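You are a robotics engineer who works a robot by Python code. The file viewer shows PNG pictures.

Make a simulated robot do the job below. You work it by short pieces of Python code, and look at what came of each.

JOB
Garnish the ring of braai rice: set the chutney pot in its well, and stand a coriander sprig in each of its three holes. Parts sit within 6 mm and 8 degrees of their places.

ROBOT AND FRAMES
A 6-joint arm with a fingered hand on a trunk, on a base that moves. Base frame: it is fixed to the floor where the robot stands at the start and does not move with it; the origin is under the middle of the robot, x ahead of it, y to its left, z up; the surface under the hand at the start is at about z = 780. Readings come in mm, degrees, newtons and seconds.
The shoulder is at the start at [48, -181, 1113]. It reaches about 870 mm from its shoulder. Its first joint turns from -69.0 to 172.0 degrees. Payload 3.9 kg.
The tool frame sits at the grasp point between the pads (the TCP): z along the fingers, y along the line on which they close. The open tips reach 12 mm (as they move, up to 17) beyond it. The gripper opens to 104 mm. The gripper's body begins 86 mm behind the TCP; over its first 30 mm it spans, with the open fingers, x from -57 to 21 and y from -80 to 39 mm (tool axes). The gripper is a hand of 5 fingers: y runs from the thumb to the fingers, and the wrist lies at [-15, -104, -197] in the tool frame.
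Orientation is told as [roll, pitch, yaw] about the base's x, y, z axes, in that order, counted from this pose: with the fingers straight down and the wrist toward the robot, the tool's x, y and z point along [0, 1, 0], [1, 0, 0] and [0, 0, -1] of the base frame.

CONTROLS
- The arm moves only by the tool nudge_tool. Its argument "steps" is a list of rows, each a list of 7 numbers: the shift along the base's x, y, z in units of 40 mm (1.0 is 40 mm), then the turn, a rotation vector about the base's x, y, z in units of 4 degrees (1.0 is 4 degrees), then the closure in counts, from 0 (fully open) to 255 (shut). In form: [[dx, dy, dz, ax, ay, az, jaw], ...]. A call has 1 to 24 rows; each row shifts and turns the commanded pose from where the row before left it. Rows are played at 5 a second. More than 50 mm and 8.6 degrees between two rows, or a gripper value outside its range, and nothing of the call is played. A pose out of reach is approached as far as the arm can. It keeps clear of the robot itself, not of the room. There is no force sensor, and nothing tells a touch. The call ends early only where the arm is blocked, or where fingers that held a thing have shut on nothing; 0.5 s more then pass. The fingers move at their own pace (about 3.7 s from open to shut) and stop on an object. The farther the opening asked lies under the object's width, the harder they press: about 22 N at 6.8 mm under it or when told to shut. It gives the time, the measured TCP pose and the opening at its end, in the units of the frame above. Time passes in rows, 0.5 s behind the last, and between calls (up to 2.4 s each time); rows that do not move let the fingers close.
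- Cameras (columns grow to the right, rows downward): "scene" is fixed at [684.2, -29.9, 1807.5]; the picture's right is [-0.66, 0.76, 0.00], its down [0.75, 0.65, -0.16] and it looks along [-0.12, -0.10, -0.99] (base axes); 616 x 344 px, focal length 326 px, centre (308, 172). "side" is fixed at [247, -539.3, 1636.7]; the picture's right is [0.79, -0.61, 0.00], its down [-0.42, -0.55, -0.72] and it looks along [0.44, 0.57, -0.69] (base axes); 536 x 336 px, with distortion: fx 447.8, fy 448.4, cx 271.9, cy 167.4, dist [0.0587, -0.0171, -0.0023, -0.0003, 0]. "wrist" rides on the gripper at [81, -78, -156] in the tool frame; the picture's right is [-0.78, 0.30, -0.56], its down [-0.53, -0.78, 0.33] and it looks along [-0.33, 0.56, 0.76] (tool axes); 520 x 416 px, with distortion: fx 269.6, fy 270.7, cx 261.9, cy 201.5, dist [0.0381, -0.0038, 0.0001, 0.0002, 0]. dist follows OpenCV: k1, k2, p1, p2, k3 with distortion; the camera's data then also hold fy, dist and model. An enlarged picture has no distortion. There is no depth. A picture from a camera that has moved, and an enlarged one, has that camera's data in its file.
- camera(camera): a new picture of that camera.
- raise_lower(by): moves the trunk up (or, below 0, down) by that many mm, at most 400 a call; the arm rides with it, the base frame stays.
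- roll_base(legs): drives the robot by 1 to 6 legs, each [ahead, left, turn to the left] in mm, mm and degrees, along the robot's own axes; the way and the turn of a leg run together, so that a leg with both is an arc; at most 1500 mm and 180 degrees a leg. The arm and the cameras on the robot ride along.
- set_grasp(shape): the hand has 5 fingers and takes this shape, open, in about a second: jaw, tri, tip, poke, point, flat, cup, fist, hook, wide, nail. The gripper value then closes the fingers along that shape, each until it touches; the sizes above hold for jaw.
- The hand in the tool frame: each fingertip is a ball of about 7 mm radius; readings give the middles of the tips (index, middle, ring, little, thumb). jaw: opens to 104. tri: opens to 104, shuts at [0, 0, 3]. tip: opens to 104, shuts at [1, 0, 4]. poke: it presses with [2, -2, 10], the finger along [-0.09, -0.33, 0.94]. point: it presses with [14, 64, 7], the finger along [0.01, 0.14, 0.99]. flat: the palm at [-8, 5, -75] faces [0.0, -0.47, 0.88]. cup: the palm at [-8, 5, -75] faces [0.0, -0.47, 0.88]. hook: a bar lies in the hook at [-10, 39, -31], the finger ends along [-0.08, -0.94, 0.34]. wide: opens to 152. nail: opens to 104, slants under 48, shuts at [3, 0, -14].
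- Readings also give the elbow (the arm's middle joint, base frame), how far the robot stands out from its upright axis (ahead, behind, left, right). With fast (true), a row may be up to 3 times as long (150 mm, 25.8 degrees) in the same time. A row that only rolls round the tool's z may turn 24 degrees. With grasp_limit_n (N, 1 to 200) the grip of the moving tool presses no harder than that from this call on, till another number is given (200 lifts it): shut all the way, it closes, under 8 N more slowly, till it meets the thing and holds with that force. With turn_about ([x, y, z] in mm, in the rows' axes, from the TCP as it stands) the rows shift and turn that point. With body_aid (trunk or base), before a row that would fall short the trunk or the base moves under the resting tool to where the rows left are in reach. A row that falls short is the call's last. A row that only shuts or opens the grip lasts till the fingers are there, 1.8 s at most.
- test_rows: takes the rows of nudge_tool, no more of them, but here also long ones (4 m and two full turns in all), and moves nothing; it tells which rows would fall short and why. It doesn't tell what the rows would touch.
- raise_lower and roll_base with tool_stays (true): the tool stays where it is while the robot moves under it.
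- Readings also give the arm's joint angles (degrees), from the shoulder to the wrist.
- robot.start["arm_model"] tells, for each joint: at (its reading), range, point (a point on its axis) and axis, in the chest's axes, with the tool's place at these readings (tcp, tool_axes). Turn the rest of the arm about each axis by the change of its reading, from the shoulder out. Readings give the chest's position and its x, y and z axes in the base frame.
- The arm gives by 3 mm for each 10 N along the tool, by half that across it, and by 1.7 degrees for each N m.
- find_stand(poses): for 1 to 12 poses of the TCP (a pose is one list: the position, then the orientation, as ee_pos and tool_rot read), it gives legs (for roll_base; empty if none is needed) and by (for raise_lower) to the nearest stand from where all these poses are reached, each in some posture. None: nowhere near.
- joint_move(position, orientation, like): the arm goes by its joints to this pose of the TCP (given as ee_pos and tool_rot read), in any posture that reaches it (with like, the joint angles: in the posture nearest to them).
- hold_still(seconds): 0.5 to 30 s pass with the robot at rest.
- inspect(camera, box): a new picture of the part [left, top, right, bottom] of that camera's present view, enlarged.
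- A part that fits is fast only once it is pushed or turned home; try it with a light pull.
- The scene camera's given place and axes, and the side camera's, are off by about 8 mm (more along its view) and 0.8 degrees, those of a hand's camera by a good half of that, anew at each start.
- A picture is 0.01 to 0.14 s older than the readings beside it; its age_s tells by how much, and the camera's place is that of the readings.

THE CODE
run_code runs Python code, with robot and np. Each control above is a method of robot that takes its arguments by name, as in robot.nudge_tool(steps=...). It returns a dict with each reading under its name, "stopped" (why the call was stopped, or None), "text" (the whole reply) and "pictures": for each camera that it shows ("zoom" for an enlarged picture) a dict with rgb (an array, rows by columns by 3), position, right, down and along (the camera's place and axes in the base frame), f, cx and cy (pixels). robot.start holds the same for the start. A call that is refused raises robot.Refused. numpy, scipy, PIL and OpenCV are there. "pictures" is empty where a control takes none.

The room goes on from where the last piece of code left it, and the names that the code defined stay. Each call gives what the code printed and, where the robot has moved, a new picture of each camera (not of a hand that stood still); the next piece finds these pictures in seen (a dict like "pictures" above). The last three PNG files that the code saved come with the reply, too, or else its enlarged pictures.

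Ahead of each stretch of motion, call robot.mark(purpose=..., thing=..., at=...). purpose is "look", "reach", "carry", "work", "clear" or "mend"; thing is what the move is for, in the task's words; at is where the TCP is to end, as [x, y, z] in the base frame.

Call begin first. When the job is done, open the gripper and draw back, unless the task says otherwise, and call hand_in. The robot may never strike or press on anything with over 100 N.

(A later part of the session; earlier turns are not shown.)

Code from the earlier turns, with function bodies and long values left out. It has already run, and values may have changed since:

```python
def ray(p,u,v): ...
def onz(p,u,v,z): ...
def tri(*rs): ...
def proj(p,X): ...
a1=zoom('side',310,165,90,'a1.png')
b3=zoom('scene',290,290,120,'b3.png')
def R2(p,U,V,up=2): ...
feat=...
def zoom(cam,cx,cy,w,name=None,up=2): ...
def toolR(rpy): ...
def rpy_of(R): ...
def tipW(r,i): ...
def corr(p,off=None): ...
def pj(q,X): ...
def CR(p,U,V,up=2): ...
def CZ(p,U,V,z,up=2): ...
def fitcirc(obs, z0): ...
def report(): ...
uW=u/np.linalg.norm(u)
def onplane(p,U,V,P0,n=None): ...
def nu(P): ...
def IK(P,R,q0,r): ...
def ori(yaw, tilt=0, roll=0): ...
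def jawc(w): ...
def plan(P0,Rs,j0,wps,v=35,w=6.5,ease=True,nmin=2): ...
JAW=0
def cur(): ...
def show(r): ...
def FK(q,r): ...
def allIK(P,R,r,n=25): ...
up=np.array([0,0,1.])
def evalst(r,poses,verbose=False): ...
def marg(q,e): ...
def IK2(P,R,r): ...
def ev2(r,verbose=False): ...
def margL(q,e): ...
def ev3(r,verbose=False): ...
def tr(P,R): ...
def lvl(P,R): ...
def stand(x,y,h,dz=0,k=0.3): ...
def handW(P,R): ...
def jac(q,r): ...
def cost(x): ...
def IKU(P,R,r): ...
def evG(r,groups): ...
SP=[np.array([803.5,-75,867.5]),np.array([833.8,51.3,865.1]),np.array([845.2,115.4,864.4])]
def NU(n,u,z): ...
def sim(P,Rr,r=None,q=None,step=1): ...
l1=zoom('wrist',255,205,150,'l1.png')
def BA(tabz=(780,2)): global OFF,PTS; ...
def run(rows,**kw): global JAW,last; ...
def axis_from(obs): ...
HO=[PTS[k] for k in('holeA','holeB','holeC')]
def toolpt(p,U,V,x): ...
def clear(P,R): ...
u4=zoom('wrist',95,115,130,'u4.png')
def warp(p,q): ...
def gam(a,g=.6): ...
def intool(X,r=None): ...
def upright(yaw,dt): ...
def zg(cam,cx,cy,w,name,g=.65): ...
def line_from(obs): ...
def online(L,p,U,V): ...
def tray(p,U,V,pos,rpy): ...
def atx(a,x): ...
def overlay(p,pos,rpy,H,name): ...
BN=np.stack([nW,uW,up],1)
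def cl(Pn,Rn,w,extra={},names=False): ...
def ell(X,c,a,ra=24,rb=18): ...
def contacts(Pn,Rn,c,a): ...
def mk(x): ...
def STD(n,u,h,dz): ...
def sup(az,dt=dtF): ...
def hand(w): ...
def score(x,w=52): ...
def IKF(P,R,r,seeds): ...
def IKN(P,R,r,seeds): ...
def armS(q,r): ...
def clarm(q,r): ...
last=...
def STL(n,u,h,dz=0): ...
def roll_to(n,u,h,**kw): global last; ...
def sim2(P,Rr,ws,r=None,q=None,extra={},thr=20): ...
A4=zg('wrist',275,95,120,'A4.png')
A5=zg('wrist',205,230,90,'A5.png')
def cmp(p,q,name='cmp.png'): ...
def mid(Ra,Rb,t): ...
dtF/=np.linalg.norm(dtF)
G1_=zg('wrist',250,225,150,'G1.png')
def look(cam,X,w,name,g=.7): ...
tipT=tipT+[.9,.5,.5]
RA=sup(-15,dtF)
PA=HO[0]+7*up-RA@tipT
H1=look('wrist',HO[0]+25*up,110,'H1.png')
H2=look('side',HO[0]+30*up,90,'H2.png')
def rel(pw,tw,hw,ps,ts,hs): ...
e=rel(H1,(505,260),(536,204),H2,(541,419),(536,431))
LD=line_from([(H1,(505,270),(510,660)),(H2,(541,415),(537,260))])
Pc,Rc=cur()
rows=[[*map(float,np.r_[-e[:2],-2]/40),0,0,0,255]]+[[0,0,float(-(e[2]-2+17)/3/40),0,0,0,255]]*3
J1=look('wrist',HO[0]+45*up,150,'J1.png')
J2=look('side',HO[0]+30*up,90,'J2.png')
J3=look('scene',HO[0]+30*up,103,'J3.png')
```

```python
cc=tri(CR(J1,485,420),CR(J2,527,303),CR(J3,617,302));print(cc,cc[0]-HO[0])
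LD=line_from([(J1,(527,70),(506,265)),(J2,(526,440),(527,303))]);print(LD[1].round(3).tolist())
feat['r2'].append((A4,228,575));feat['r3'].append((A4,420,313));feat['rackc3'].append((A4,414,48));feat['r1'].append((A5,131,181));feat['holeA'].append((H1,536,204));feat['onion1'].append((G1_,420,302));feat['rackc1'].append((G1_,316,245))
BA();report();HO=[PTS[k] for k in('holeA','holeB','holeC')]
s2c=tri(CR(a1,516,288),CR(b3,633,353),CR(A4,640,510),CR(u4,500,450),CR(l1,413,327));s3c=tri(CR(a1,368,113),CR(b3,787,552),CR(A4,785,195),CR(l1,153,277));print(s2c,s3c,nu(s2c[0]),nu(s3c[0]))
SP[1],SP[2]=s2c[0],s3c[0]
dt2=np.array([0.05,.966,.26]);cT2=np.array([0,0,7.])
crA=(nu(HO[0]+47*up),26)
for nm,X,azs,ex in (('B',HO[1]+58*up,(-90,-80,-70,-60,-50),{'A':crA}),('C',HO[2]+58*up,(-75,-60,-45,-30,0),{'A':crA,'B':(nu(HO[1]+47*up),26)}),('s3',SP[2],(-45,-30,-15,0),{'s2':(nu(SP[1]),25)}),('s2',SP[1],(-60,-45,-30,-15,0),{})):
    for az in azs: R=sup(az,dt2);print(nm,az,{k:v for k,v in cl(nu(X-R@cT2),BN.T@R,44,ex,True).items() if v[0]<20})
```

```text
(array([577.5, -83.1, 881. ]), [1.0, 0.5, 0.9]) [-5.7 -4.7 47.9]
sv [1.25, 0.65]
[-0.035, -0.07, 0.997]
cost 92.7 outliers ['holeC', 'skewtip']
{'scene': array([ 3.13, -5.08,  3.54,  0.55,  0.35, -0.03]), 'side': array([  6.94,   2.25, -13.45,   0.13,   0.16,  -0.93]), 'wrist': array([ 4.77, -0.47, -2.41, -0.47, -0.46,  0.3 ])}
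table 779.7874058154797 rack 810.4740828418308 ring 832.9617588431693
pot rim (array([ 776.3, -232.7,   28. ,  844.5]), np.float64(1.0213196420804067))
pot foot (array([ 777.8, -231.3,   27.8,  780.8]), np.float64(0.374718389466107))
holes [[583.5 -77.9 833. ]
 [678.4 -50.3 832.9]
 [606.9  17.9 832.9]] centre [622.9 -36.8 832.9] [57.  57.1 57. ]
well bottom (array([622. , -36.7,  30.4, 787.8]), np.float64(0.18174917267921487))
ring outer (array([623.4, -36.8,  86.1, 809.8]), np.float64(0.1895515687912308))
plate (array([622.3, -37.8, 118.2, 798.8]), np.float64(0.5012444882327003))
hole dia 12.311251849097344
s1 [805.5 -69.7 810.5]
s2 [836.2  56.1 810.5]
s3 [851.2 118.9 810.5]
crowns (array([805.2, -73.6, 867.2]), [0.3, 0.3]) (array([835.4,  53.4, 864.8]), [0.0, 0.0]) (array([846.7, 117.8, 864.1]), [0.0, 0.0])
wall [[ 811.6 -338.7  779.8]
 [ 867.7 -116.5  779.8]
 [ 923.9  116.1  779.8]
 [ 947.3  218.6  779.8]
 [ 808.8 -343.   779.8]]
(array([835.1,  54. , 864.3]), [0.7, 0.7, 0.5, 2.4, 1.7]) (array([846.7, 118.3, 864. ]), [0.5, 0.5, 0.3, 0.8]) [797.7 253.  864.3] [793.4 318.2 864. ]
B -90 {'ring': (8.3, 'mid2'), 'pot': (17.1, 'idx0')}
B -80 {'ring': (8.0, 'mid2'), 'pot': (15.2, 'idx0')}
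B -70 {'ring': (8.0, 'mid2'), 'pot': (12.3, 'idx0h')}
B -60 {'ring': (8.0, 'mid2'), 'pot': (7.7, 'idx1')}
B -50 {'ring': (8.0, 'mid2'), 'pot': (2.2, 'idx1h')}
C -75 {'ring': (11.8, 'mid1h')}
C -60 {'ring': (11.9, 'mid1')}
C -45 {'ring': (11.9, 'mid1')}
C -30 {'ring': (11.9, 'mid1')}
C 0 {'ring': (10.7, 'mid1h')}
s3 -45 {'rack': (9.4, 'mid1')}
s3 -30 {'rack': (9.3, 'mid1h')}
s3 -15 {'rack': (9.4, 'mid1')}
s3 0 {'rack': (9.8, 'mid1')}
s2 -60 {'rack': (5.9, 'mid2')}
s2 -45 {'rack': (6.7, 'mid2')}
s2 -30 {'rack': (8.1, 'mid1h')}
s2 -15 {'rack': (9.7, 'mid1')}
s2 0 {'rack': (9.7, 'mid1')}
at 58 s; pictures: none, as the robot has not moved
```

```python
G3={'B':(HO[1]+58*up,(0,35),(-65,-75)),'C':(HO[2]+58*up,(0,35),(-75,-60,-45,-30)),'s3':(SP[2],(0,50),(-30,-15,0,15)),'s2':(SP[1],(0,50),(-45,-30,-15,0))}
def evS(r,G):
    m=1e9;o=[]
    for k,(X,dzs,azs) in G.items():
        b=max((min(IKN(X+d*up-sup(az,dt2)@cT2,sup(az,dt2),r,[[20,125,0,115,70,-70,-40]])[0] for d in dzs),az) for az in azs);o.append((k,)+b);m=min(m,b[0])
        if m<0: return -99,o
    return m,o
res=[]
for n_ in (-160,-120,-80,-40,0):
    for u_ in (47,120,200):
        for h in np.arange(48,68,3)-(u_-47)*.07:
            m,o=evS(STL(n_,u_,h),G3);res.append((m,n_,u_,round(float(h),1),o))
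res.sort(reverse=True)
for a in res[:14]: print(a)
```

```text
(15.1, -120, 120, 45.9, [('B', 17.8, -65), ('C', 15.1, -60), ('s3', 15.6, 15), ('s2', 20.8, 0)])
(14.0, -120, 200, 40.3, [('B', 17.7, -75), ('C', 14.0, -75), ('s3', 18.1, 15), ('s2', 23.5, 0)])
(13.5, -160, 47, 54.0, [('B', 19.1, -65), ('C', 15.0, -60), ('s3', 13.5, 15), ('s2', 18.2, 0)])
(13.3, -80, 47, 51.0, [('B', 13.3, -65), ('C', 14.8, -45), ('s3', 16.8, 15), ('s2', 22.3, 0)])
(13.0, -160, 120, 48.9, [('B', 19.9, -65), ('C', 13.0, -75), ('s3', 16.3, 15), ('s2', 21.0, 0)])
(12.9, -120, 47, 51.0, [('B', 16.6, -65), ('C', 16.5, -45), ('s3', 12.9, 15), ('s2', 17.8, 0)])
(12.5, -80, 120, 42.9, [('B', 15.5, -65), ('C', 12.5, -45), ('s3', 12.8, 15), ('s2', 18.4, 0)])
(12.2, -80, 120, 45.9, [('B', 12.2, -75), ('C', 13.2, -60), ('s3', 20.6, 15), ('s2', 26.6, 0)])
(12.1, -80, 200, 37.3, [('B', 17.0, -65), ('C', 12.1, -60), ('s3', 15.9, 15), ('s2', 21.9, 0)])
(12.0, -160, 200, 40.3, [('B', 18.2, -65), ('C', 17.1, -60), ('s3', 12.0, 15), ('s2', 16.7, 0)])
(11.8, -160, 200, 43.3, [('B', 20.2, -65), ('C', 11.8, -75), ('s3', 18.2, 15), ('s2', 23.0, 0)])
(11.1, -120, 47, 54.0, [('B', 13.9, -75), ('C', 11.1, -60), ('s3', 19.2, 15), ('s2', 24.4, 0)])
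(10.9, -120, 200, 37.3, [('B', 15.9, -65), ('C', 12.8, -45), ('s3', 10.9, 15), ('s2', 16.1, 0)])
(10.5, -160, 120, 45.9, [('B', 16.0, -65), ('C', 14.4, -45), ('s3', 10.5, 15), ('s2', 15.1, 0)])
at 58 s; pictures: none, as the robot has not moved
```

```python
Pc,Rc=cur();bk=-Rc[:,2]*[1,1,0];bk/=np.linalg.norm(bk);J48=137
rows,P_,R_=plan(Pc,Rc,150,[(Pc+bk*30,Rc,150,14),(Pc+bk*38+22*up,Rc,150,20),(Pc+bk*38+62*up,Rc,J48,26)])
q=sim2(P_,R_,44,extra={'A':(nu(cc[0]),23)});t=robot.test_rows(steps=rows)['text'];print(t)
for a in np.linspace(0,1,6):
    P,R,_=FK(q,STL(-161+51*a,47,31.3+20.7*a));print(nu(P),cl(nu(P),BN.T@R,48,{'A':(nu(cc[0]),25)},True))
if t.startswith('every'):
    robot.mark(purpose='clear',thing='first coriander sprig',at=[float(a) for a in P_[-1].round()])
    run(rows)
    K1=look('wrist',HO[0]+30*up,130,'K1.png');K2=look('side',HO[0]+30*up,90,'K2.png');K3=look('scene',HO[0]+30*up,103,'K3.png')
```

```text
[574.  72. 890.] [ 30 108 131  59 -81 -64] 0.0 0.28 {'ring': (3.9, 'mid2'), 'pot': (8.3, 'mid0'), 'A': (-4.3, 'idx0')}
[567.  74. 890.] [ 31 109 133  59 -81 -63] 0.0 0.27 {'ring': (3.9, 'mid2'), 'pot': (13.0, 'mid0'), 'A': (-0.7, 'idx0')}
[555.  77. 890.] [ 31 109 135  59 -82 -61] 0.0 0.26 {'ring': (5.3, 'mid2'), 'A': (8.0, 'idx0')}
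[545.  79. 890.] [ 31 110 136  60 -83 -60] 0.0 0.25 {'ring': (7.7, 'mid1h'), 'A': (15.6, 'idx0')}
[538.  81. 902.] [ 33 114 137  63 -81 -59] 0.0 0.26 {'A': (18.5, 'idx0')}
[537.  81. 921.] [ 34 119 136  68 -78 -59] 0.0 0.29 {}
[537.  81. 943.] [ 35 125 134  73 -74 -60] 0.0 0.33 {}
[537.  81. 952.] [ 36 127 133  75 -72 -61] 0.0 0.35 {}
every row is in reach
fingertips at the last pose, as now bent (base frame): [[541.0, -49.0, 922.0], [548.0, -35.0, 928.0], [503.0, -5.0, 973.0], [503.0, 6.0, 978.0], [542.0, -61.0, 980.0]]
[536.2  72.8 951.4] {'A': (28.5, 'idx0')}
[542.7 123.  951.4] {}
[545.6 172.9 951.4] {}
[544.9 222.1 951.4] {}
[540.7 270.4 951.4] {}
[533.  317.5 951.4] {}
{'stopped': None, 'clock': 59.9, 'ee_pos': [540.1, -49.5, 953.3], 'tool_rot': [-67.0, 71.3, 83.8], 'opening': 47.6, 'fingertips': [[8.2, 31.2, 4.3], [-8.9, 31.6, 3.8], [-24.7, -7.0, -54.4], [-36.3, -7.6, -62.4], [-0.5, -31.6, 2.4]], 'joint angles': [35.1, 130.4, 0.0, 133.4, 76.7, -69.8, -59.9], 'elbow': [178.3, -231.8, 1117.8], 'chest position': [-66.1, 126.4, 915.3], 'robot x, y, heading': [-145.3, 84.4, 31.3]}
at 60 s; pictures: scene, wrist, side, K1.png, K2.png, K3.png
```

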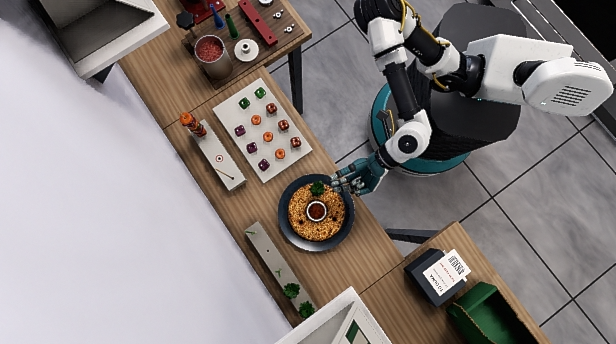

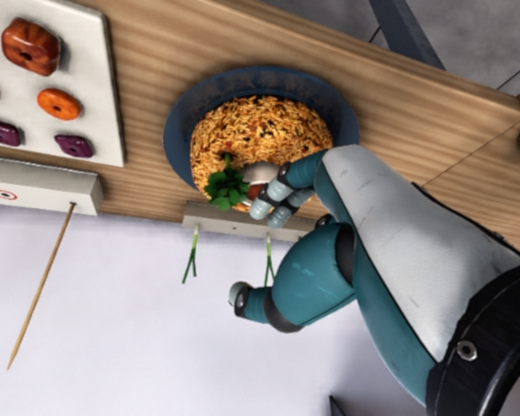

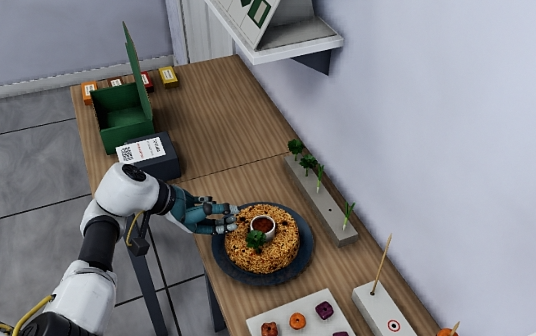

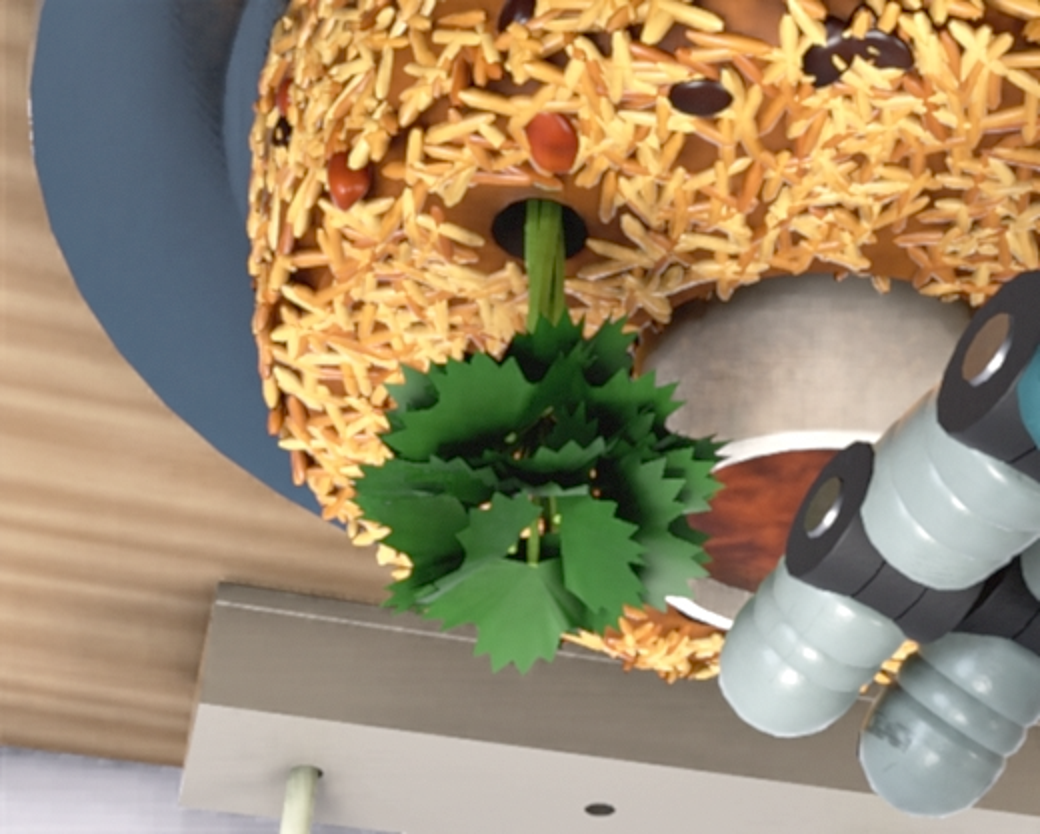

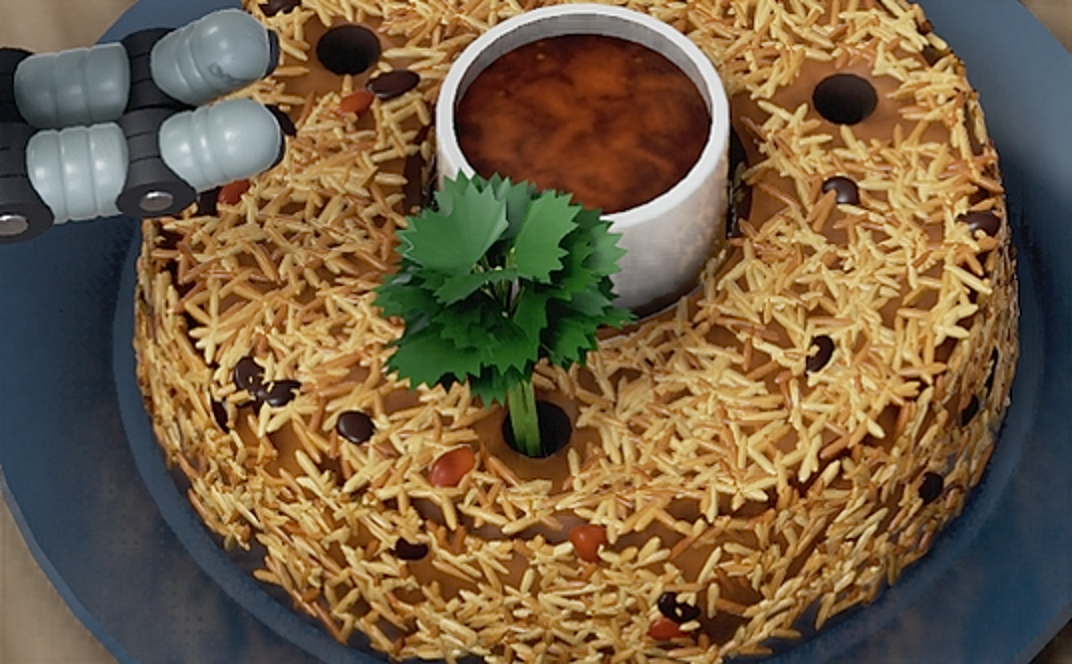

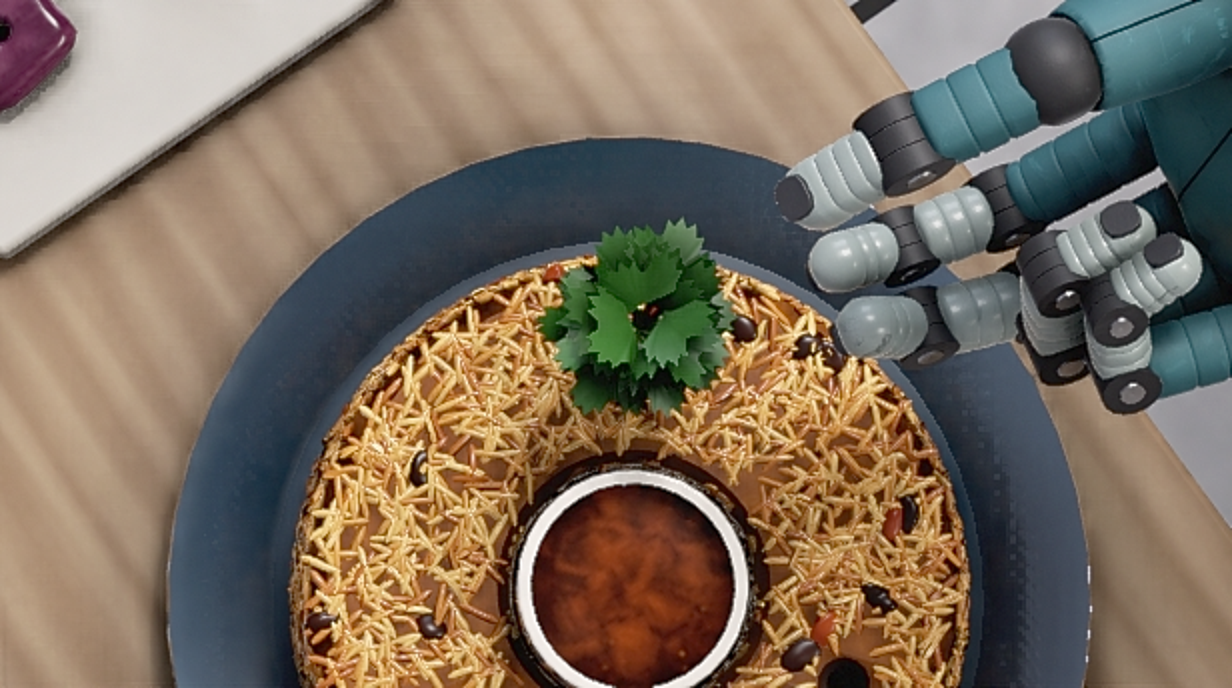

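```python
cA=tri(CR(K1,541,490),CR(K2,502,288),CR(K3,641,316));print(cA,cA[0]-HO[0])
LD=line_from([(K1,(543,225),(546,315)),(K2,(526,440),(519,385))]);print(LD[1].round(3).tolist(),np.degrees(np.arccos(abs(LD[1][2]))))
b=online(LD,K2,525,432);d=cA[0]-b;print(b-HO[0],np.degrees(np.arctan2(np.linalg.norm(d[:2]),d[2])))
robot.mark(purpose='reach',thing='second coriander sprig',at=[840,118,865])
roll_to(-105,47,52)
print(nu(cur()[0]),evS(last,G3))
L1=look('wrist',SP[2]-15*up,130,'L1.png');L2=look('side',(SP[2]+SP[1])/2-15*up,90,'L2.png');L3=look('scene',(SP[2]+SP[1])/2,103,'L3.png')
```

```text
(array([576.7, -75.8, 878.8]), [1.6, 0.9, 1.4]) [-6.8  2.1 45.8]
sv [1.23, 0.7]
[-0.036, 0.071, 0.997] 4.570298212146865
[-1.4  1.7 -1.3] 6.563696249241137
{'stopped': None, 'clock': 61.7, 'ee_pos': [597.6, 187.5, 952.7], 'tool_rot': [-67.0, 71.4, 104.5], 'opening': 47.6, 'fingertips': [[8.2, 31.2, 4.3], [-8.7, 30.8, 4.2], [-24.7, -7.0, -54.4], [-36.3, -7.6, -62.4], [-0.5, -31.6, 2.4]], 'joint angles': [35.2, 130.3, 0.0, 133.5, 76.6, -69.9, -59.8], 'elbow': [323.5, -107.5, 1114.6], 'chest position': [-31.0, 134.2, 915.0], 'robot x, y, heading': [-90.2, 68.0, 51.9]}
base [-103.9   44.3    0. ]
[535.1 325.6 952.7] (14.0, [('B', 14.0, -75), ('C', 14.0, -60), ('s3', 17.6, 15), ('s2', 22.9, 0)])
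at 62 s; pictures: scene, wrist, side, L1.png, L2.png, L3.png
```

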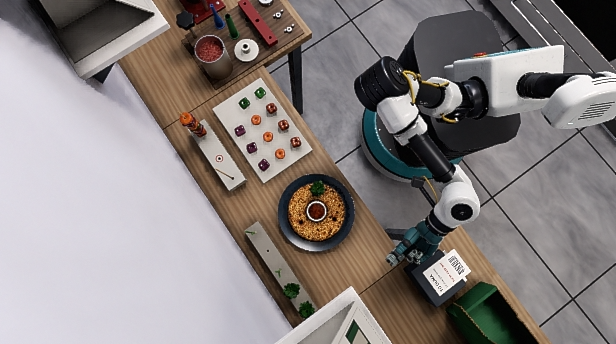

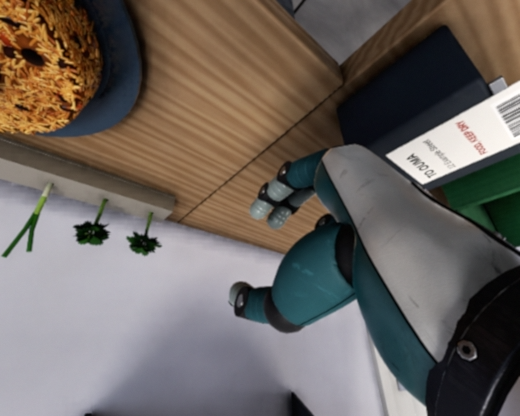

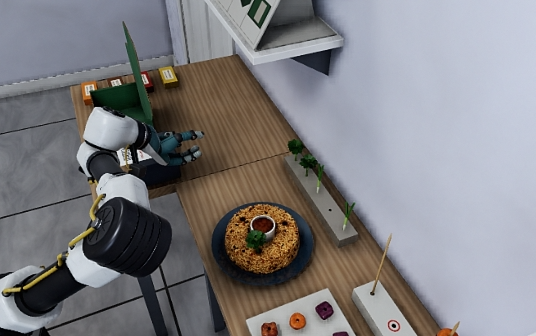

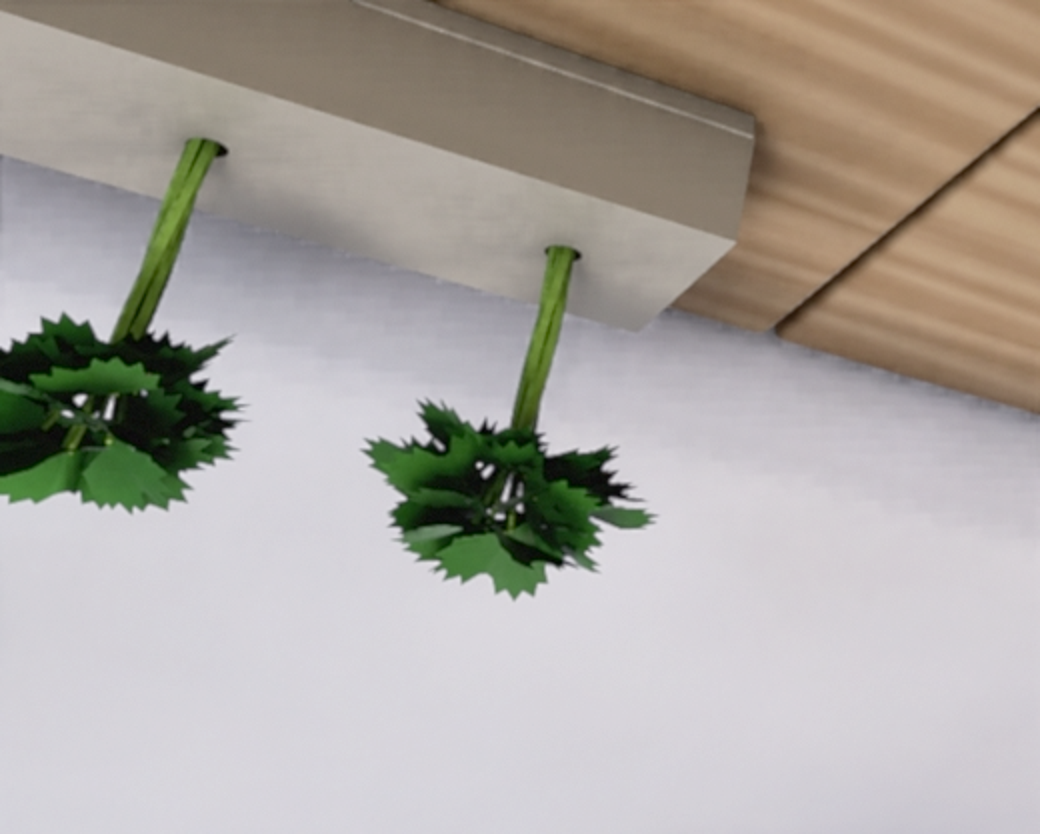

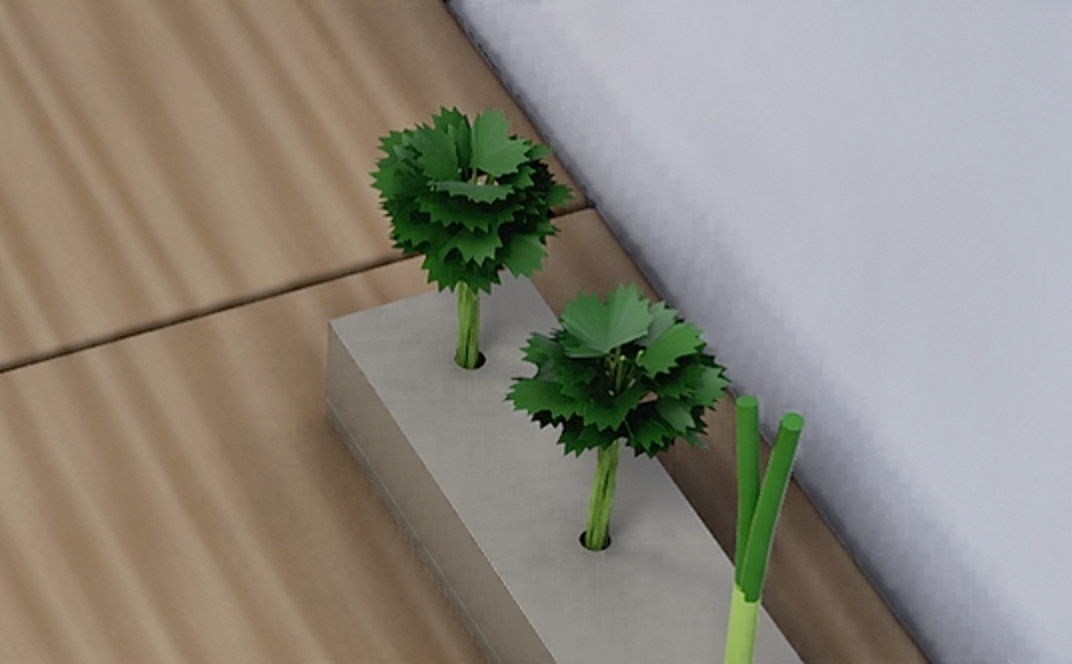

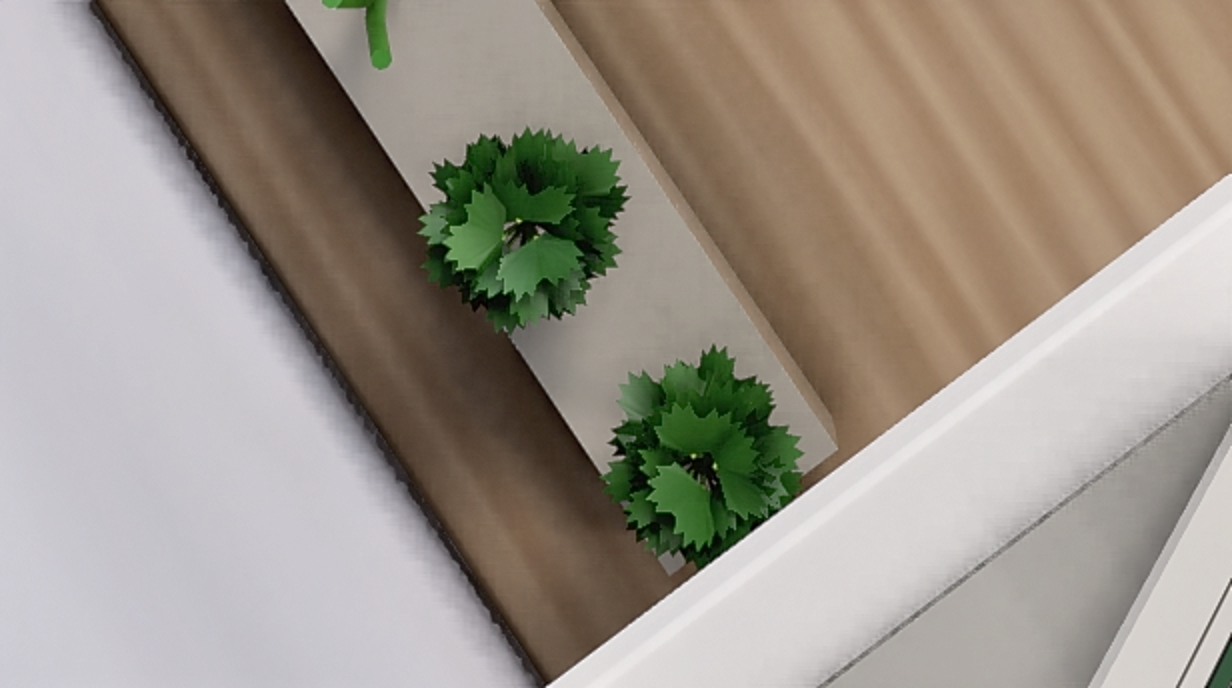

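```python
print(cur(), JAW, dt2, cT2, SP, HO)
```

```text
(array([597.6, 187.5, 952.7]), array([[-0.2, -0.1,  1. ],
       [-0.9,  0.3, -0.1],
       [-0.3, -0.9, -0.1]])) 137.0 [0.1 1.  0.3] [0. 0. 7.] [array([803.5, -75. , 867.5]), array([835.1,  54. , 864.3]), array([846.7, 118.3, 864. ])] [array([583.5, -77.9, 833. ]), array([678.4, -50.3, 832.9]), array([606.9,  17.9, 832.9])]
at 62 s; pictures: none, as the robot has not moved
```

```python
np.set_printoptions(precision=2,suppress=True)
print(last['text'])
R3=sup(15,dt2);cr3=SP[2]+[0,0,1.0]
G=cr3-R3@cT2
hz=R3[:,2].copy();print(R3, nu(G));hz[2]=0;hz/=np.linalg.norm(hz)
P0,R0=cur()
Pre=G-hz*48
rows,P_,R_=plan(P0,R0,JAW,[(G-hz*110+up*18,R3,JAW),(Pre,R3,JAW,25)])
print(len(rows));sim2(P_,R_,48,extra={'s3':(nu(SP[2]),23),'s2':(nu(SP[1]),23)})
print(robot.test_rows(steps=rows)['text'])
```

```text
clock: 61.7
ee_pos: [597.6, 187.5, 952.7]
tool_rot: [-67.0, 71.4, 104.5]
opening: 47.6
shape: tri
fingertips: [[8.2, 31.2, 4.3], [-8.7, 30.8, 4.2], [-24.7, -7.0, -54.4], [-36.3, -7.6, -62.4], [-0.5, -31.6, 2.4]]
joint angles: [35.2, 130.3, 0.0, 133.5, 76.6, -69.9, -59.8]
elbow: [323.5, -107.5, 1114.6]
trunk travel left (down, up): [-45.0, 413.0]
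robot x, y, heading: [-90.2, 68.0, 51.9]
stands out: [547.0, 314.0, 295.0, 518.0]
chest position: [-31.0, 134.2, 915.0]
chest axes: [[0.555, 0.7132, -0.4282], [-0.7882, 0.6154, 0.0034], [0.2659, 0.3356, 0.9037]]
[[ 0.01 -0.26  0.97]
 [-1.    0.04  0.03]
 [-0.05 -0.96 -0.26]] [786.92 316.43 866.8 ]
9
[535. 326. 953.] [ 35 129 133  76 -70 -60] 0.0 0.36 {}
[551. 318. 944.] [ 36 121 132  73 -76 -66] 0.0 0.33 {}
[583. 304. 928.] [ 41 106 128  68 -86 -79] 0.0 0.25 {}
[613. 293. 914.] [ 46  92 124  61 -96 -93] 0.0 0.13 {}
[641. 286. 901.] [  53   80  118   54 -104 -107] 1.0 0.0 {}
[666. 285. 890.] [  56   74  112   49 -107 -118] 0.0 -0.09 {}
[690. 289. 882.] [  63   64  105   39 -111 -130] 0.0 -0.25 {}
[712. 295. 874.] [  67   59   98   33 -110 -137] 0.0 -0.38 {}
[733. 301. 869.] [  71   55   92   27 -108 -142] 0.0 -0.5 {}
[741. 304. 867.] [  73   54   89   25 -107 -144] 0.0 -0.55 {}
every row is in reach
fingertips at the last pose, as now bent (base frame): [[787.0, 109.0, 836.0], [787.0, 125.0, 836.0], [740.0, 139.0, 889.0], [733.0, 150.0, 892.0], [802.0, 114.0, 896.0]]
at 62 s; pictures: scene, wrist, side
```

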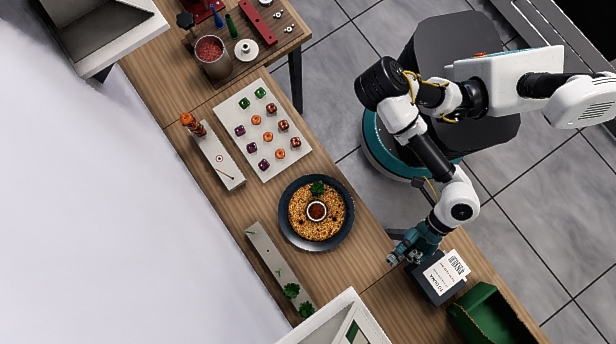

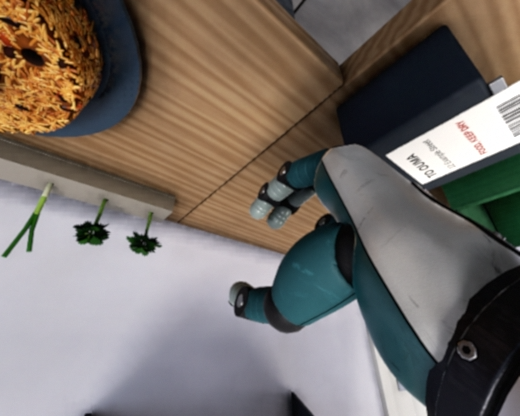

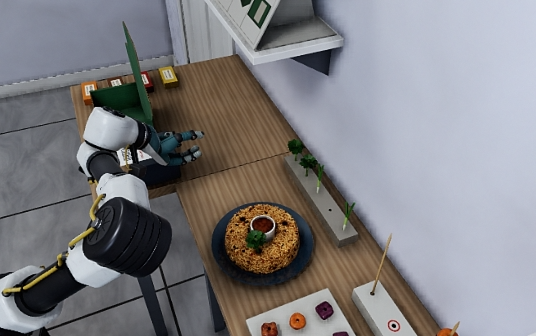

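```python
seed=[[20,125,0,115,70,-70,-40]]
for p,R in list(zip(P_,R_))+[(G,R3)]:
    print(nu(p).round(),IKN(p,R,last,seed))
for az in (5,10,15,20,25):
    R=sup(az,dt2);g=cr3-R@cT2;h=R[:,2]*[1,1,0];h/=np.linalg.norm(h)
    print(az,[IKN(g-h*d+up*z,R,last,seed) for d,z in ((110,18),(48,0),(0,0),(0,45))])
```

```text
[535. 326. 953.] (10.9, [35, 129, 0, 133, 76, -70, -60])
[551. 318. 944.] (12.1, [36, 121, 0, 132, 73, -76, -66])
[583. 304. 928.] (15.5, [41, 106, 0, 128, 68, -86, -79])
[613. 293. 914.] (5.4, [46, 92, 0, 124, 61, -96, -93])
[641. 286. 901.] (-11.0, [53, 80, 0, 118, 54, -104, -107])
[666. 285. 890.] (1.7, [46, 89, 0, 113, 60, -94, -109])
[690. 289. 882.] (18.9, [35, 100, 0, 108, 68, -80, -108])
[712. 295. 874.] (29.5, [27, 106, 0, 103, 72, -71, -108])
[733. 301. 869.] (35.2, [20, 112, 0, 98, 76, -63, -109])
[741. 304. 867.] (33.1, [17, 114, 0, 96, 78, -60, -109])
[787. 316. 867.] (22.5, [3, 124, 0, 81, 94, -47, -118])
5 [(26.8, [19, 120, 0, 107, 78, -68, -90]), (22.6, [7, 124, 0, 93, 84, -57, -96]), (16.9, [-3, 130, 0, 78, 96, -48, -107]), (13.2, [-2, 134, 0, 74, 104, -51, -113])]
10 [(33.4, [27, 111, 0, 109, 73, -74, -98]), (27.7, [12, 119, 0, 95, 81, -58, -102]), (19.8, [0, 127, 0, 80, 95, -47, -112]), (15.7, [1, 131, 0, 76, 103, -50, -118])]
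15 [(14.0, [38, 97, 0, 110, 66, -84, -109]), (33.1, [17, 114, 0, 96, 78, -60, -109]), (22.5, [3, 124, 0, 81, 94, -47, -118]), (18.0, [4, 129, 0, 77, 103, -49, -124])]
20 [(-18.8, [51, 83, 0, 108, 58, -97, -122]), (31.6, [23, 108, 0, 96, 76, -62, -117]), (25.1, [5, 122, 0, 82, 94, -46, -125]), (20.2, [6, 127, 0, 77, 103, -49, -131])]
25 [(-32.1, [52, 84, 0, 105, 62, -95, -129]), (21.3, [30, 102, 0, 96, 74, -66, -126]), (27.3, [8, 120, 0, 82, 96, -46, -132]), (22.0, [8, 125, 0, 77, 105, -48, -138])]
at 62 s; pictures: none, as the robot has not moved
```

```python
R3=sup(13,dt2);G=cr3-R3@cT2
hz=R3[:,2]*[1,1,0];hz/=np.linalg.norm(hz)
Pre=G-hz*48
rows,P_,R_=plan(P0,R0,JAW,[(G-hz*115+up*20+uW*12,sup(5,dt2),JAW),(Pre,R3,JAW,25)])
print(len(rows));sim2(P_,R_,48,extra={'s3':(nu(SP[2]),23),'s2':(nu(SP[1]),23)},thr=30)
print(robot.test_rows(steps=rows)['text'])
```

```text
9
[535. 326. 953.] [ 35 129 133  76 -70 -60] 0.0 0.36 {}
[551. 321. 944.] [ 34 125 131  74 -73 -64] 0.0 0.36 {}
[582. 314. 928.] [ 33 118 127  72 -77 -71] 0.0 0.36 {}
[612. 308. 914.] [ 31 115 122  71 -78 -78] 0.0 0.38 {}
[639. 304. 901.] [ 28 115 116  73 -76 -83] 0.0 0.42 {}
[665. 302. 890.] [ 23 117 111  75 -72 -88] 0.0 0.48 {}
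[689. 302. 882.] [ 20 117 106  76 -69 -93] 0.0 0.51 {}
[712. 303. 874.] [ 19 116 102  76 -65 -99] 0.0 0.51 {}
[732. 304. 869.] [  16  116   97   78  -61 -104] 0.0 0.51 {}
[740. 306. 867.] [  15  116   96   79  -59 -106] 0.0 0.51 {'s3': (24.0, 'th0')}
every row is in reach
fingertips at the last pose, as now bent (base frame): [[787.0, 111.0, 836.0], [787.0, 127.0, 836.0], [741.0, 143.0, 889.0], [734.0, 154.0, 893.0], [802.0, 116.0, 896.0]]
at 62 s; pictures: scene, wrist, side
```

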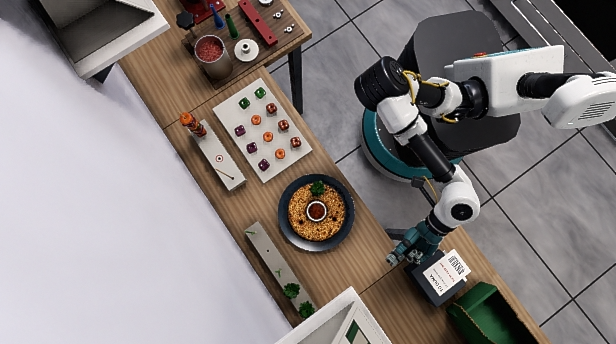

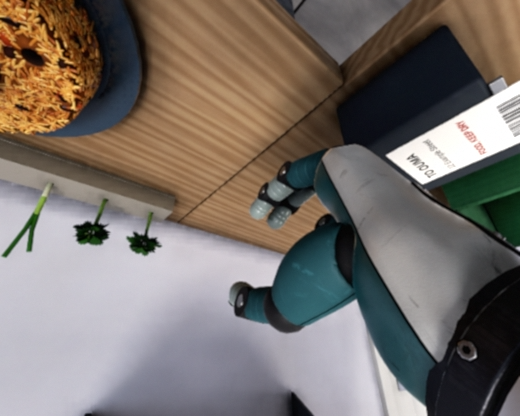

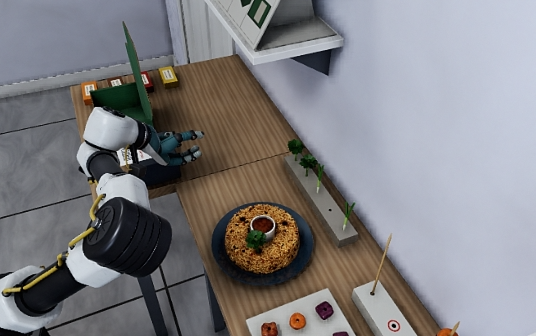

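```python
robot.mark(purpose="reach",thing="second coriander sprig",at=[float(x) for x in G])
run(rows)
M1=look('wrist',SP[2]-up*12,150,'m1.png');M2=look('side',SP[2]-hz*20,70,'m2.png');M3=look('scene',SP[2]-hz*20,70,'m3.png')
for p in (M1,M2,M3): print(p['rgb'].shape,pj(corr(p),SP[2])*2,pj(corr(p),PTS['r3'])*2)
```

```text
{'stopped': None, 'clock': 64.1, 'ee_pos': [792.3, 117.3, 866.2], 'tool_rot': [-11.8, 74.8, 167.6], 'opening': 47.6, 'fingertips': [[8.2, 31.2, 4.3], [-8.7, 30.8, 4.2], [-24.7, -7.0, -54.4], [-36.3, -7.6, -62.4], [-0.5, -31.6, 2.4]], 'joint angles': [16.6, 115.5, 0.0, 96.6, 78.3, -59.8, -106.5], 'elbow': [397.3, -96.5, 1035.6], 'chest position': [-30.0, 134.7, 914.9], 'robot x, y, heading': [-90.1, 68.0, 51.9]}
(417, 520, 3) [498.04 504.65] [565.43 185.42]
(332, 536, 3) [625.75 287.37] [628.13 498.05]
(344, 616, 3) [529.99 445.6 ] [514.12 388.85]
at 64 s; pictures: scene, wrist, side, m1.png, m2.png, m3.png
```

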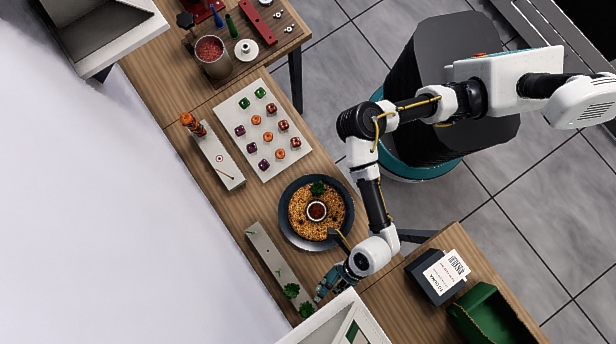

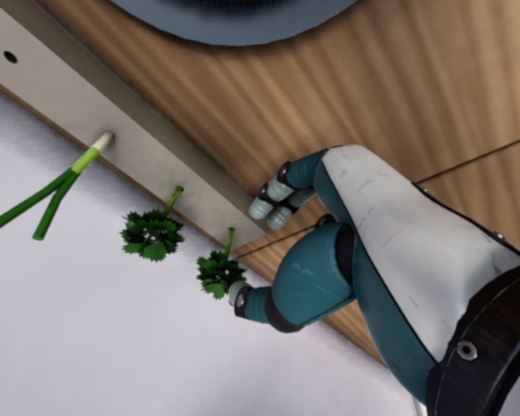

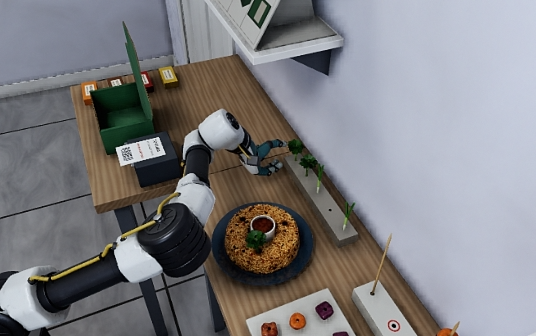

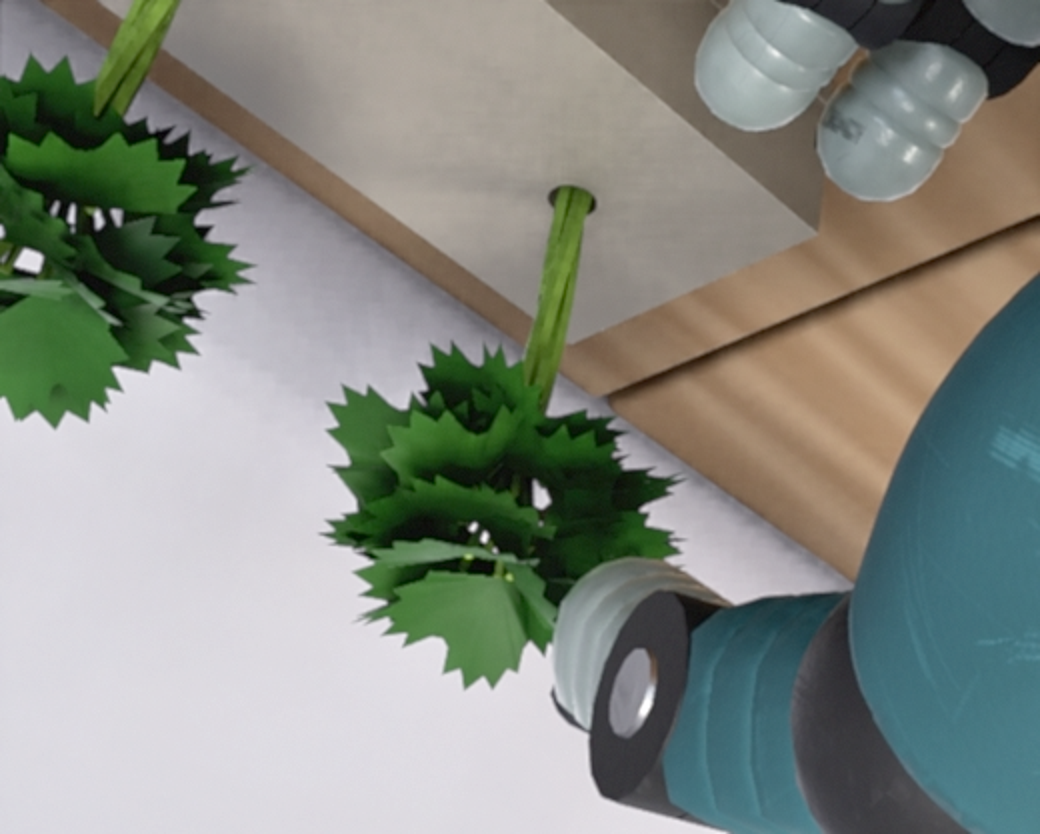

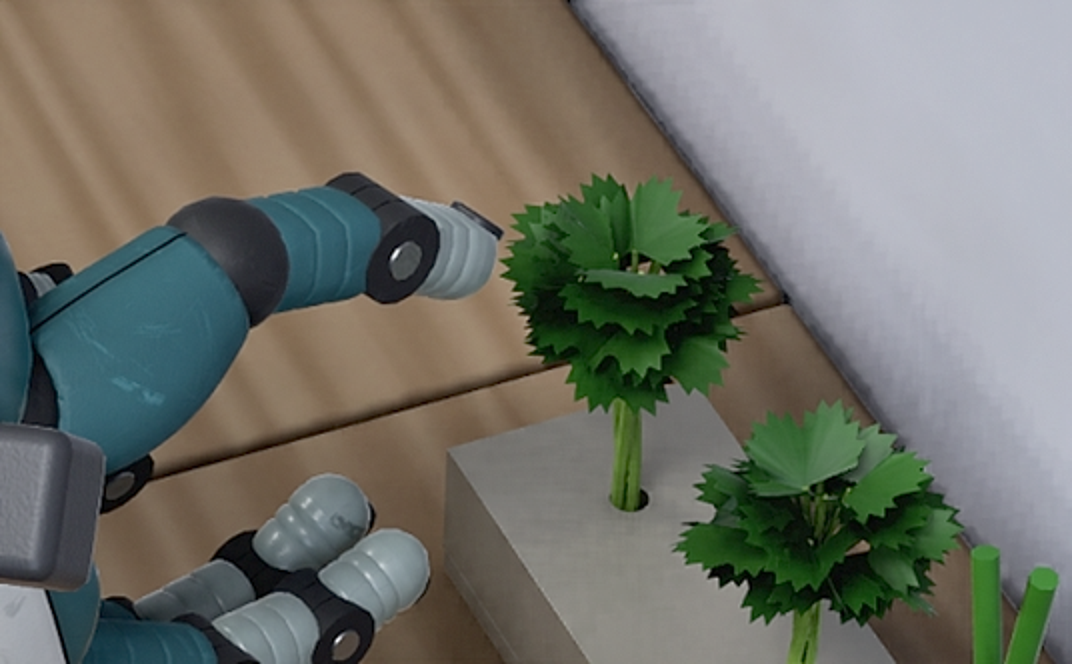

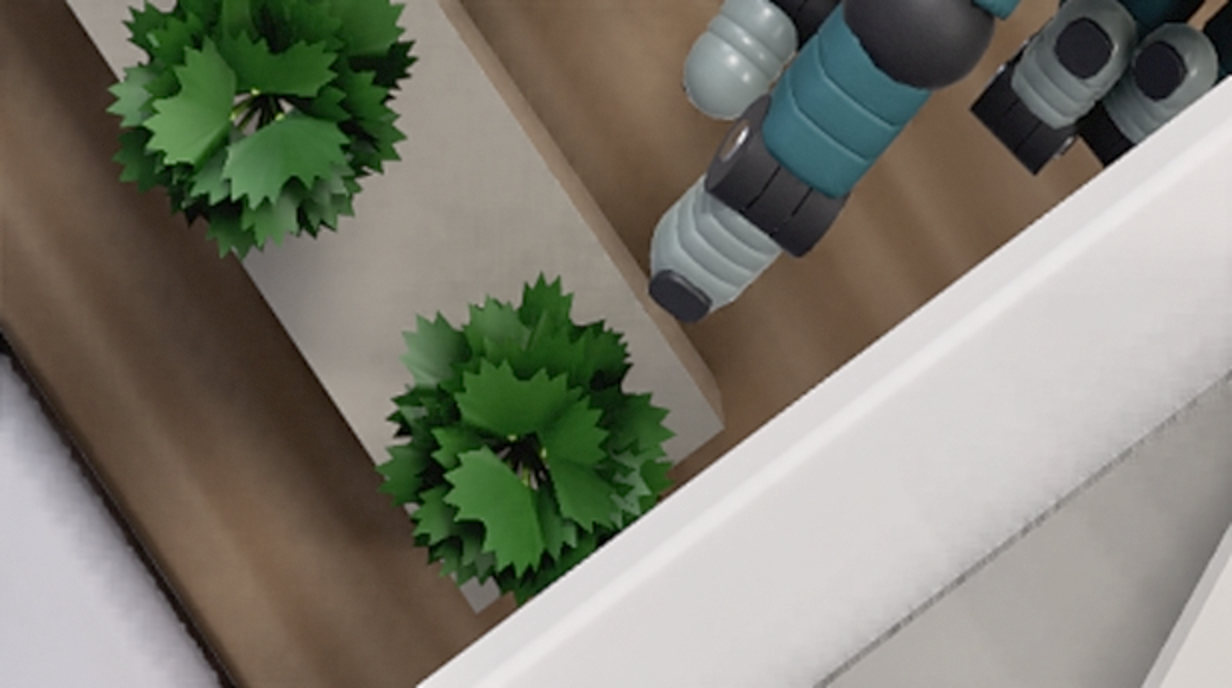

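```python
P0,R0=cur();ft=np.array(last['fingertips'])
for p in (M1,M2,M3): print([ (pj(corr(p),P0+R0@f)*2).round().tolist() for f in ft[[0,1,4]]])
ix=tri(CR(M1,757,70),CR(M2,389,570),CR(M3,725,78));md=tri(CR(M1,880,140),CR(M2,330,515))
print(intool(ix[0]),ix[1],intool(md[0]),md[1])
c=tri(CR(M1,503,505),CR(M2,628,292),CR(M3,528,448));h=tri(CR(M1,572,200),CR(M2,629,500))
print('crown',c,intool(c[0]),'hole',h,intool(h[0]))
X,d=line_from([(M1,(574,200),(541,370)),(M2,(626,505),(627,405))]);d*=np.sign(d[2]);print(X,d)
for z in (811,835,845,865): 
    q=X+d*(z-X[2])/d[2];print(q,intool(q))
```

```text
[[592.0, 372.0], [507.0, 276.0], [1022.0, 263.0]]
[[530.0, 375.0], [559.0, 446.0], [211.0, 428.0]]
[[614.0, 307.0], [565.0, 205.0], [927.0, 63.0]]
[17.8  25.65  1.77] [1.3, 1.0, 0.4] [ 0.4  35.49  0.67] [1.0, 1.0]
crown (array([847.21, 118.63, 863.05]), [0.7, 0.5, 0.2]) [-12.68   0.32  53.53] hole (array([852.95, 120.79, 809.58]), [1.3, 1.3]) [ 2.54 50.44 65.92]
sv [1.38, 0.31]
[852.97 121.58 809.82] [-0.04  0.01  1.  ]
[852.91 121.59 811.  ] [ 1.33 49.41 65.54]
[851.88 121.95 835.  ] [-7.06 27.32 61.22]
[851.44 122.1  845.  ] [-10.56  18.11  59.42]
[850.58 122.39 865.  ] [-17.55  -0.3   55.82]
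at 64 s; pictures: none, as the robot has not moved
```

```python
R0=np.array([[0,1,0],[1,0,0],[0,0,-1.]]).T
Pc,Rc=cur();ft=np.array(last['fingertips']);print(Rc-R3,Pc-Pre)
for p in (M1,M2,M3): print([ (pj(corr(p),Pc+Rc@f)*2).round().tolist() for f in ft[[0,1,4]]])
print(intool(ix[0]),ix[1],intool(md[0]),md[1])
print('crown',c,intool(c[0]),'hole',h,intool(h[0]))
for z in (811,835,845,865): 
    q=X+d*(z-X[2])/d[2];print(q,intool(q))
print(intool(SP[2]),intool(PTS['r3']))
```

```text
[[ 0.    0.    0.  ]
 [ 0.    0.    0.01]
 [-0.   -0.    0.  ]] [ 0.41 -1.49 -0.6 ]
[[759.0, 52.0], [875.0, 132.0], [639.0, 627.0]]
[[385.0, 568.0], [328.0, 509.0], [443.0, 252.0]]
[[731.0, 79.0], [810.0, 154.0], [710.0, 256.0]]
[ 8.8  29.73  4.1 ] [1.3, 1.0, 0.4] [-10.71  33.09   7.09] [1.0, 1.0]
crown (array([847.21, 118.63, 863.05]), [0.7, 0.5, 0.2]) [ -2.12 -10.95  53.87] hole (array([852.95, 120.79, 809.58]), [1.3, 1.3]) [-1.5  39.31 73.14]
[852.91 121.59 811.  ] [-2.38 37.99 72.74]
[851.88 121.95 835.  ] [-4.01 15.11 65.57]
[851.44 122.1  845.  ] [-4.68  5.58 62.59]
[850.58 122.39 865.  ] [ -6.04 -13.48  56.62]
[ -1.84 -11.72  53.1 ] [ 0.21 38.73 71.29]
at 64 s; pictures: none, as the robot has not moved
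```

```python
cr3=np.array([847.0,118.8,864.5]);G=cr3-R3@np.array([0,0,5.])
rows,P_,R_=plan(Pc,Rc,JAW,[(G,R3,JAW,16)])
print(len(rows),G);sim2(P_,R_,48,extra={'s3':(nu(SP[2]),15),'s2':(nu(SP[1]),23)},thr=30)
for w in (40,34,28): print(cl(nu(G),BN.T@R3,w,{},True))
```

```text
5 [842.17 118.84 865.8 ]
[741. 304. 866.] [  16  115   96   78  -60 -107] 0.0 0.5 {}
[747. 306. 866.] [  14  116   94   80  -58 -108] 0.0 0.52 {'s3': (26.5, 'th0')}
[759. 309. 866.] [  11  119   91   83  -54 -109] 0.0 0.54 {'rack': (22.3, 'idx0'), 's3': (17.7, 'th0')}
[772. 313. 866.] [   7  122   87   88  -51 -111] 0.0 0.56 {'rack': (17.3, 'mid0h'), 's3': (11.5, 'th0')}
[784. 316. 866.] [   3  125   82   92  -48 -114] 0.0 0.56 {'rack': (10.2, 'mid1'), 's3': (9.5, 'th0')}
[789. 318. 866.] [   1  126   80   95  -47 -115] 0.0 0.56 {'rack': (8.4, 'mid1'), 's3': (8.8, 'idx0')}
{'rack': (11.4, 'mid1')}
{'rack': (13.8, 'mid1')}
{'rack': (16.3, 'mid1')}
at 64 s; pictures: none, as the robot has not moved
```

```python
run(rows)
M1=look('wrist',SP[2]-up*12,170,'m1.png');M2=look('side',SP[2]-hz*10-up*10,70,'m2.png');M3=look('scene',SP[2]-hz*10,70,'m3.png')
Pc,Rc=cur();ft=np.array(last['fingertips']);print(Pc-G)
for p in (M1,M2,M3): print(pj(corr(p),cr3)*2,pj(corr(p),PTS['r3'])*2,[ (pj(corr(p),Pc+Rc@f)*2).round().tolist() for f in ft[[0,1,4]]])
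```

```text
{'stopped': None, 'clock': 66.1, 'ee_pos': [841.4, 119.7, 866.4], 'tool_rot': [-10.3, 74.3, 168.9], 'opening': 47.6, 'fingertips': [[8.2, 31.2, 4.3], [-8.7, 30.8, 4.2], [-24.7, -7.0, -54.4], [-36.3, -7.6, -62.4], [-0.5, -31.6, 2.4]], 'joint angles': [2.0, 126.2, 0.0, 81.1, 94.8, -47.5, -115.5], 'elbow': [403.4, -31.3, 1066.3], 'chest position': [-29.9, 134.9, 914.9], 'robot x, y, heading': [-90.1, 68.0, 51.9]}
[-0.77  0.86  0.6 ]
[508.4  503.26] [539.75 211.73] [[546.0, 260.0], [647.0, 330.0], [442.0, 764.0]]
[583.05 261.7 ] [585.53 476.85] [[552.0, 427.0], [494.0, 370.0], [616.0, 112.0]]
[574.92 399.43] [558.12 337.85] [[588.0, 279.0], [666.0, 355.0], [552.0, 479.0]]
at 66 s; pictures: scene, wrist, side, m1.png, m2.png, m3.png
```

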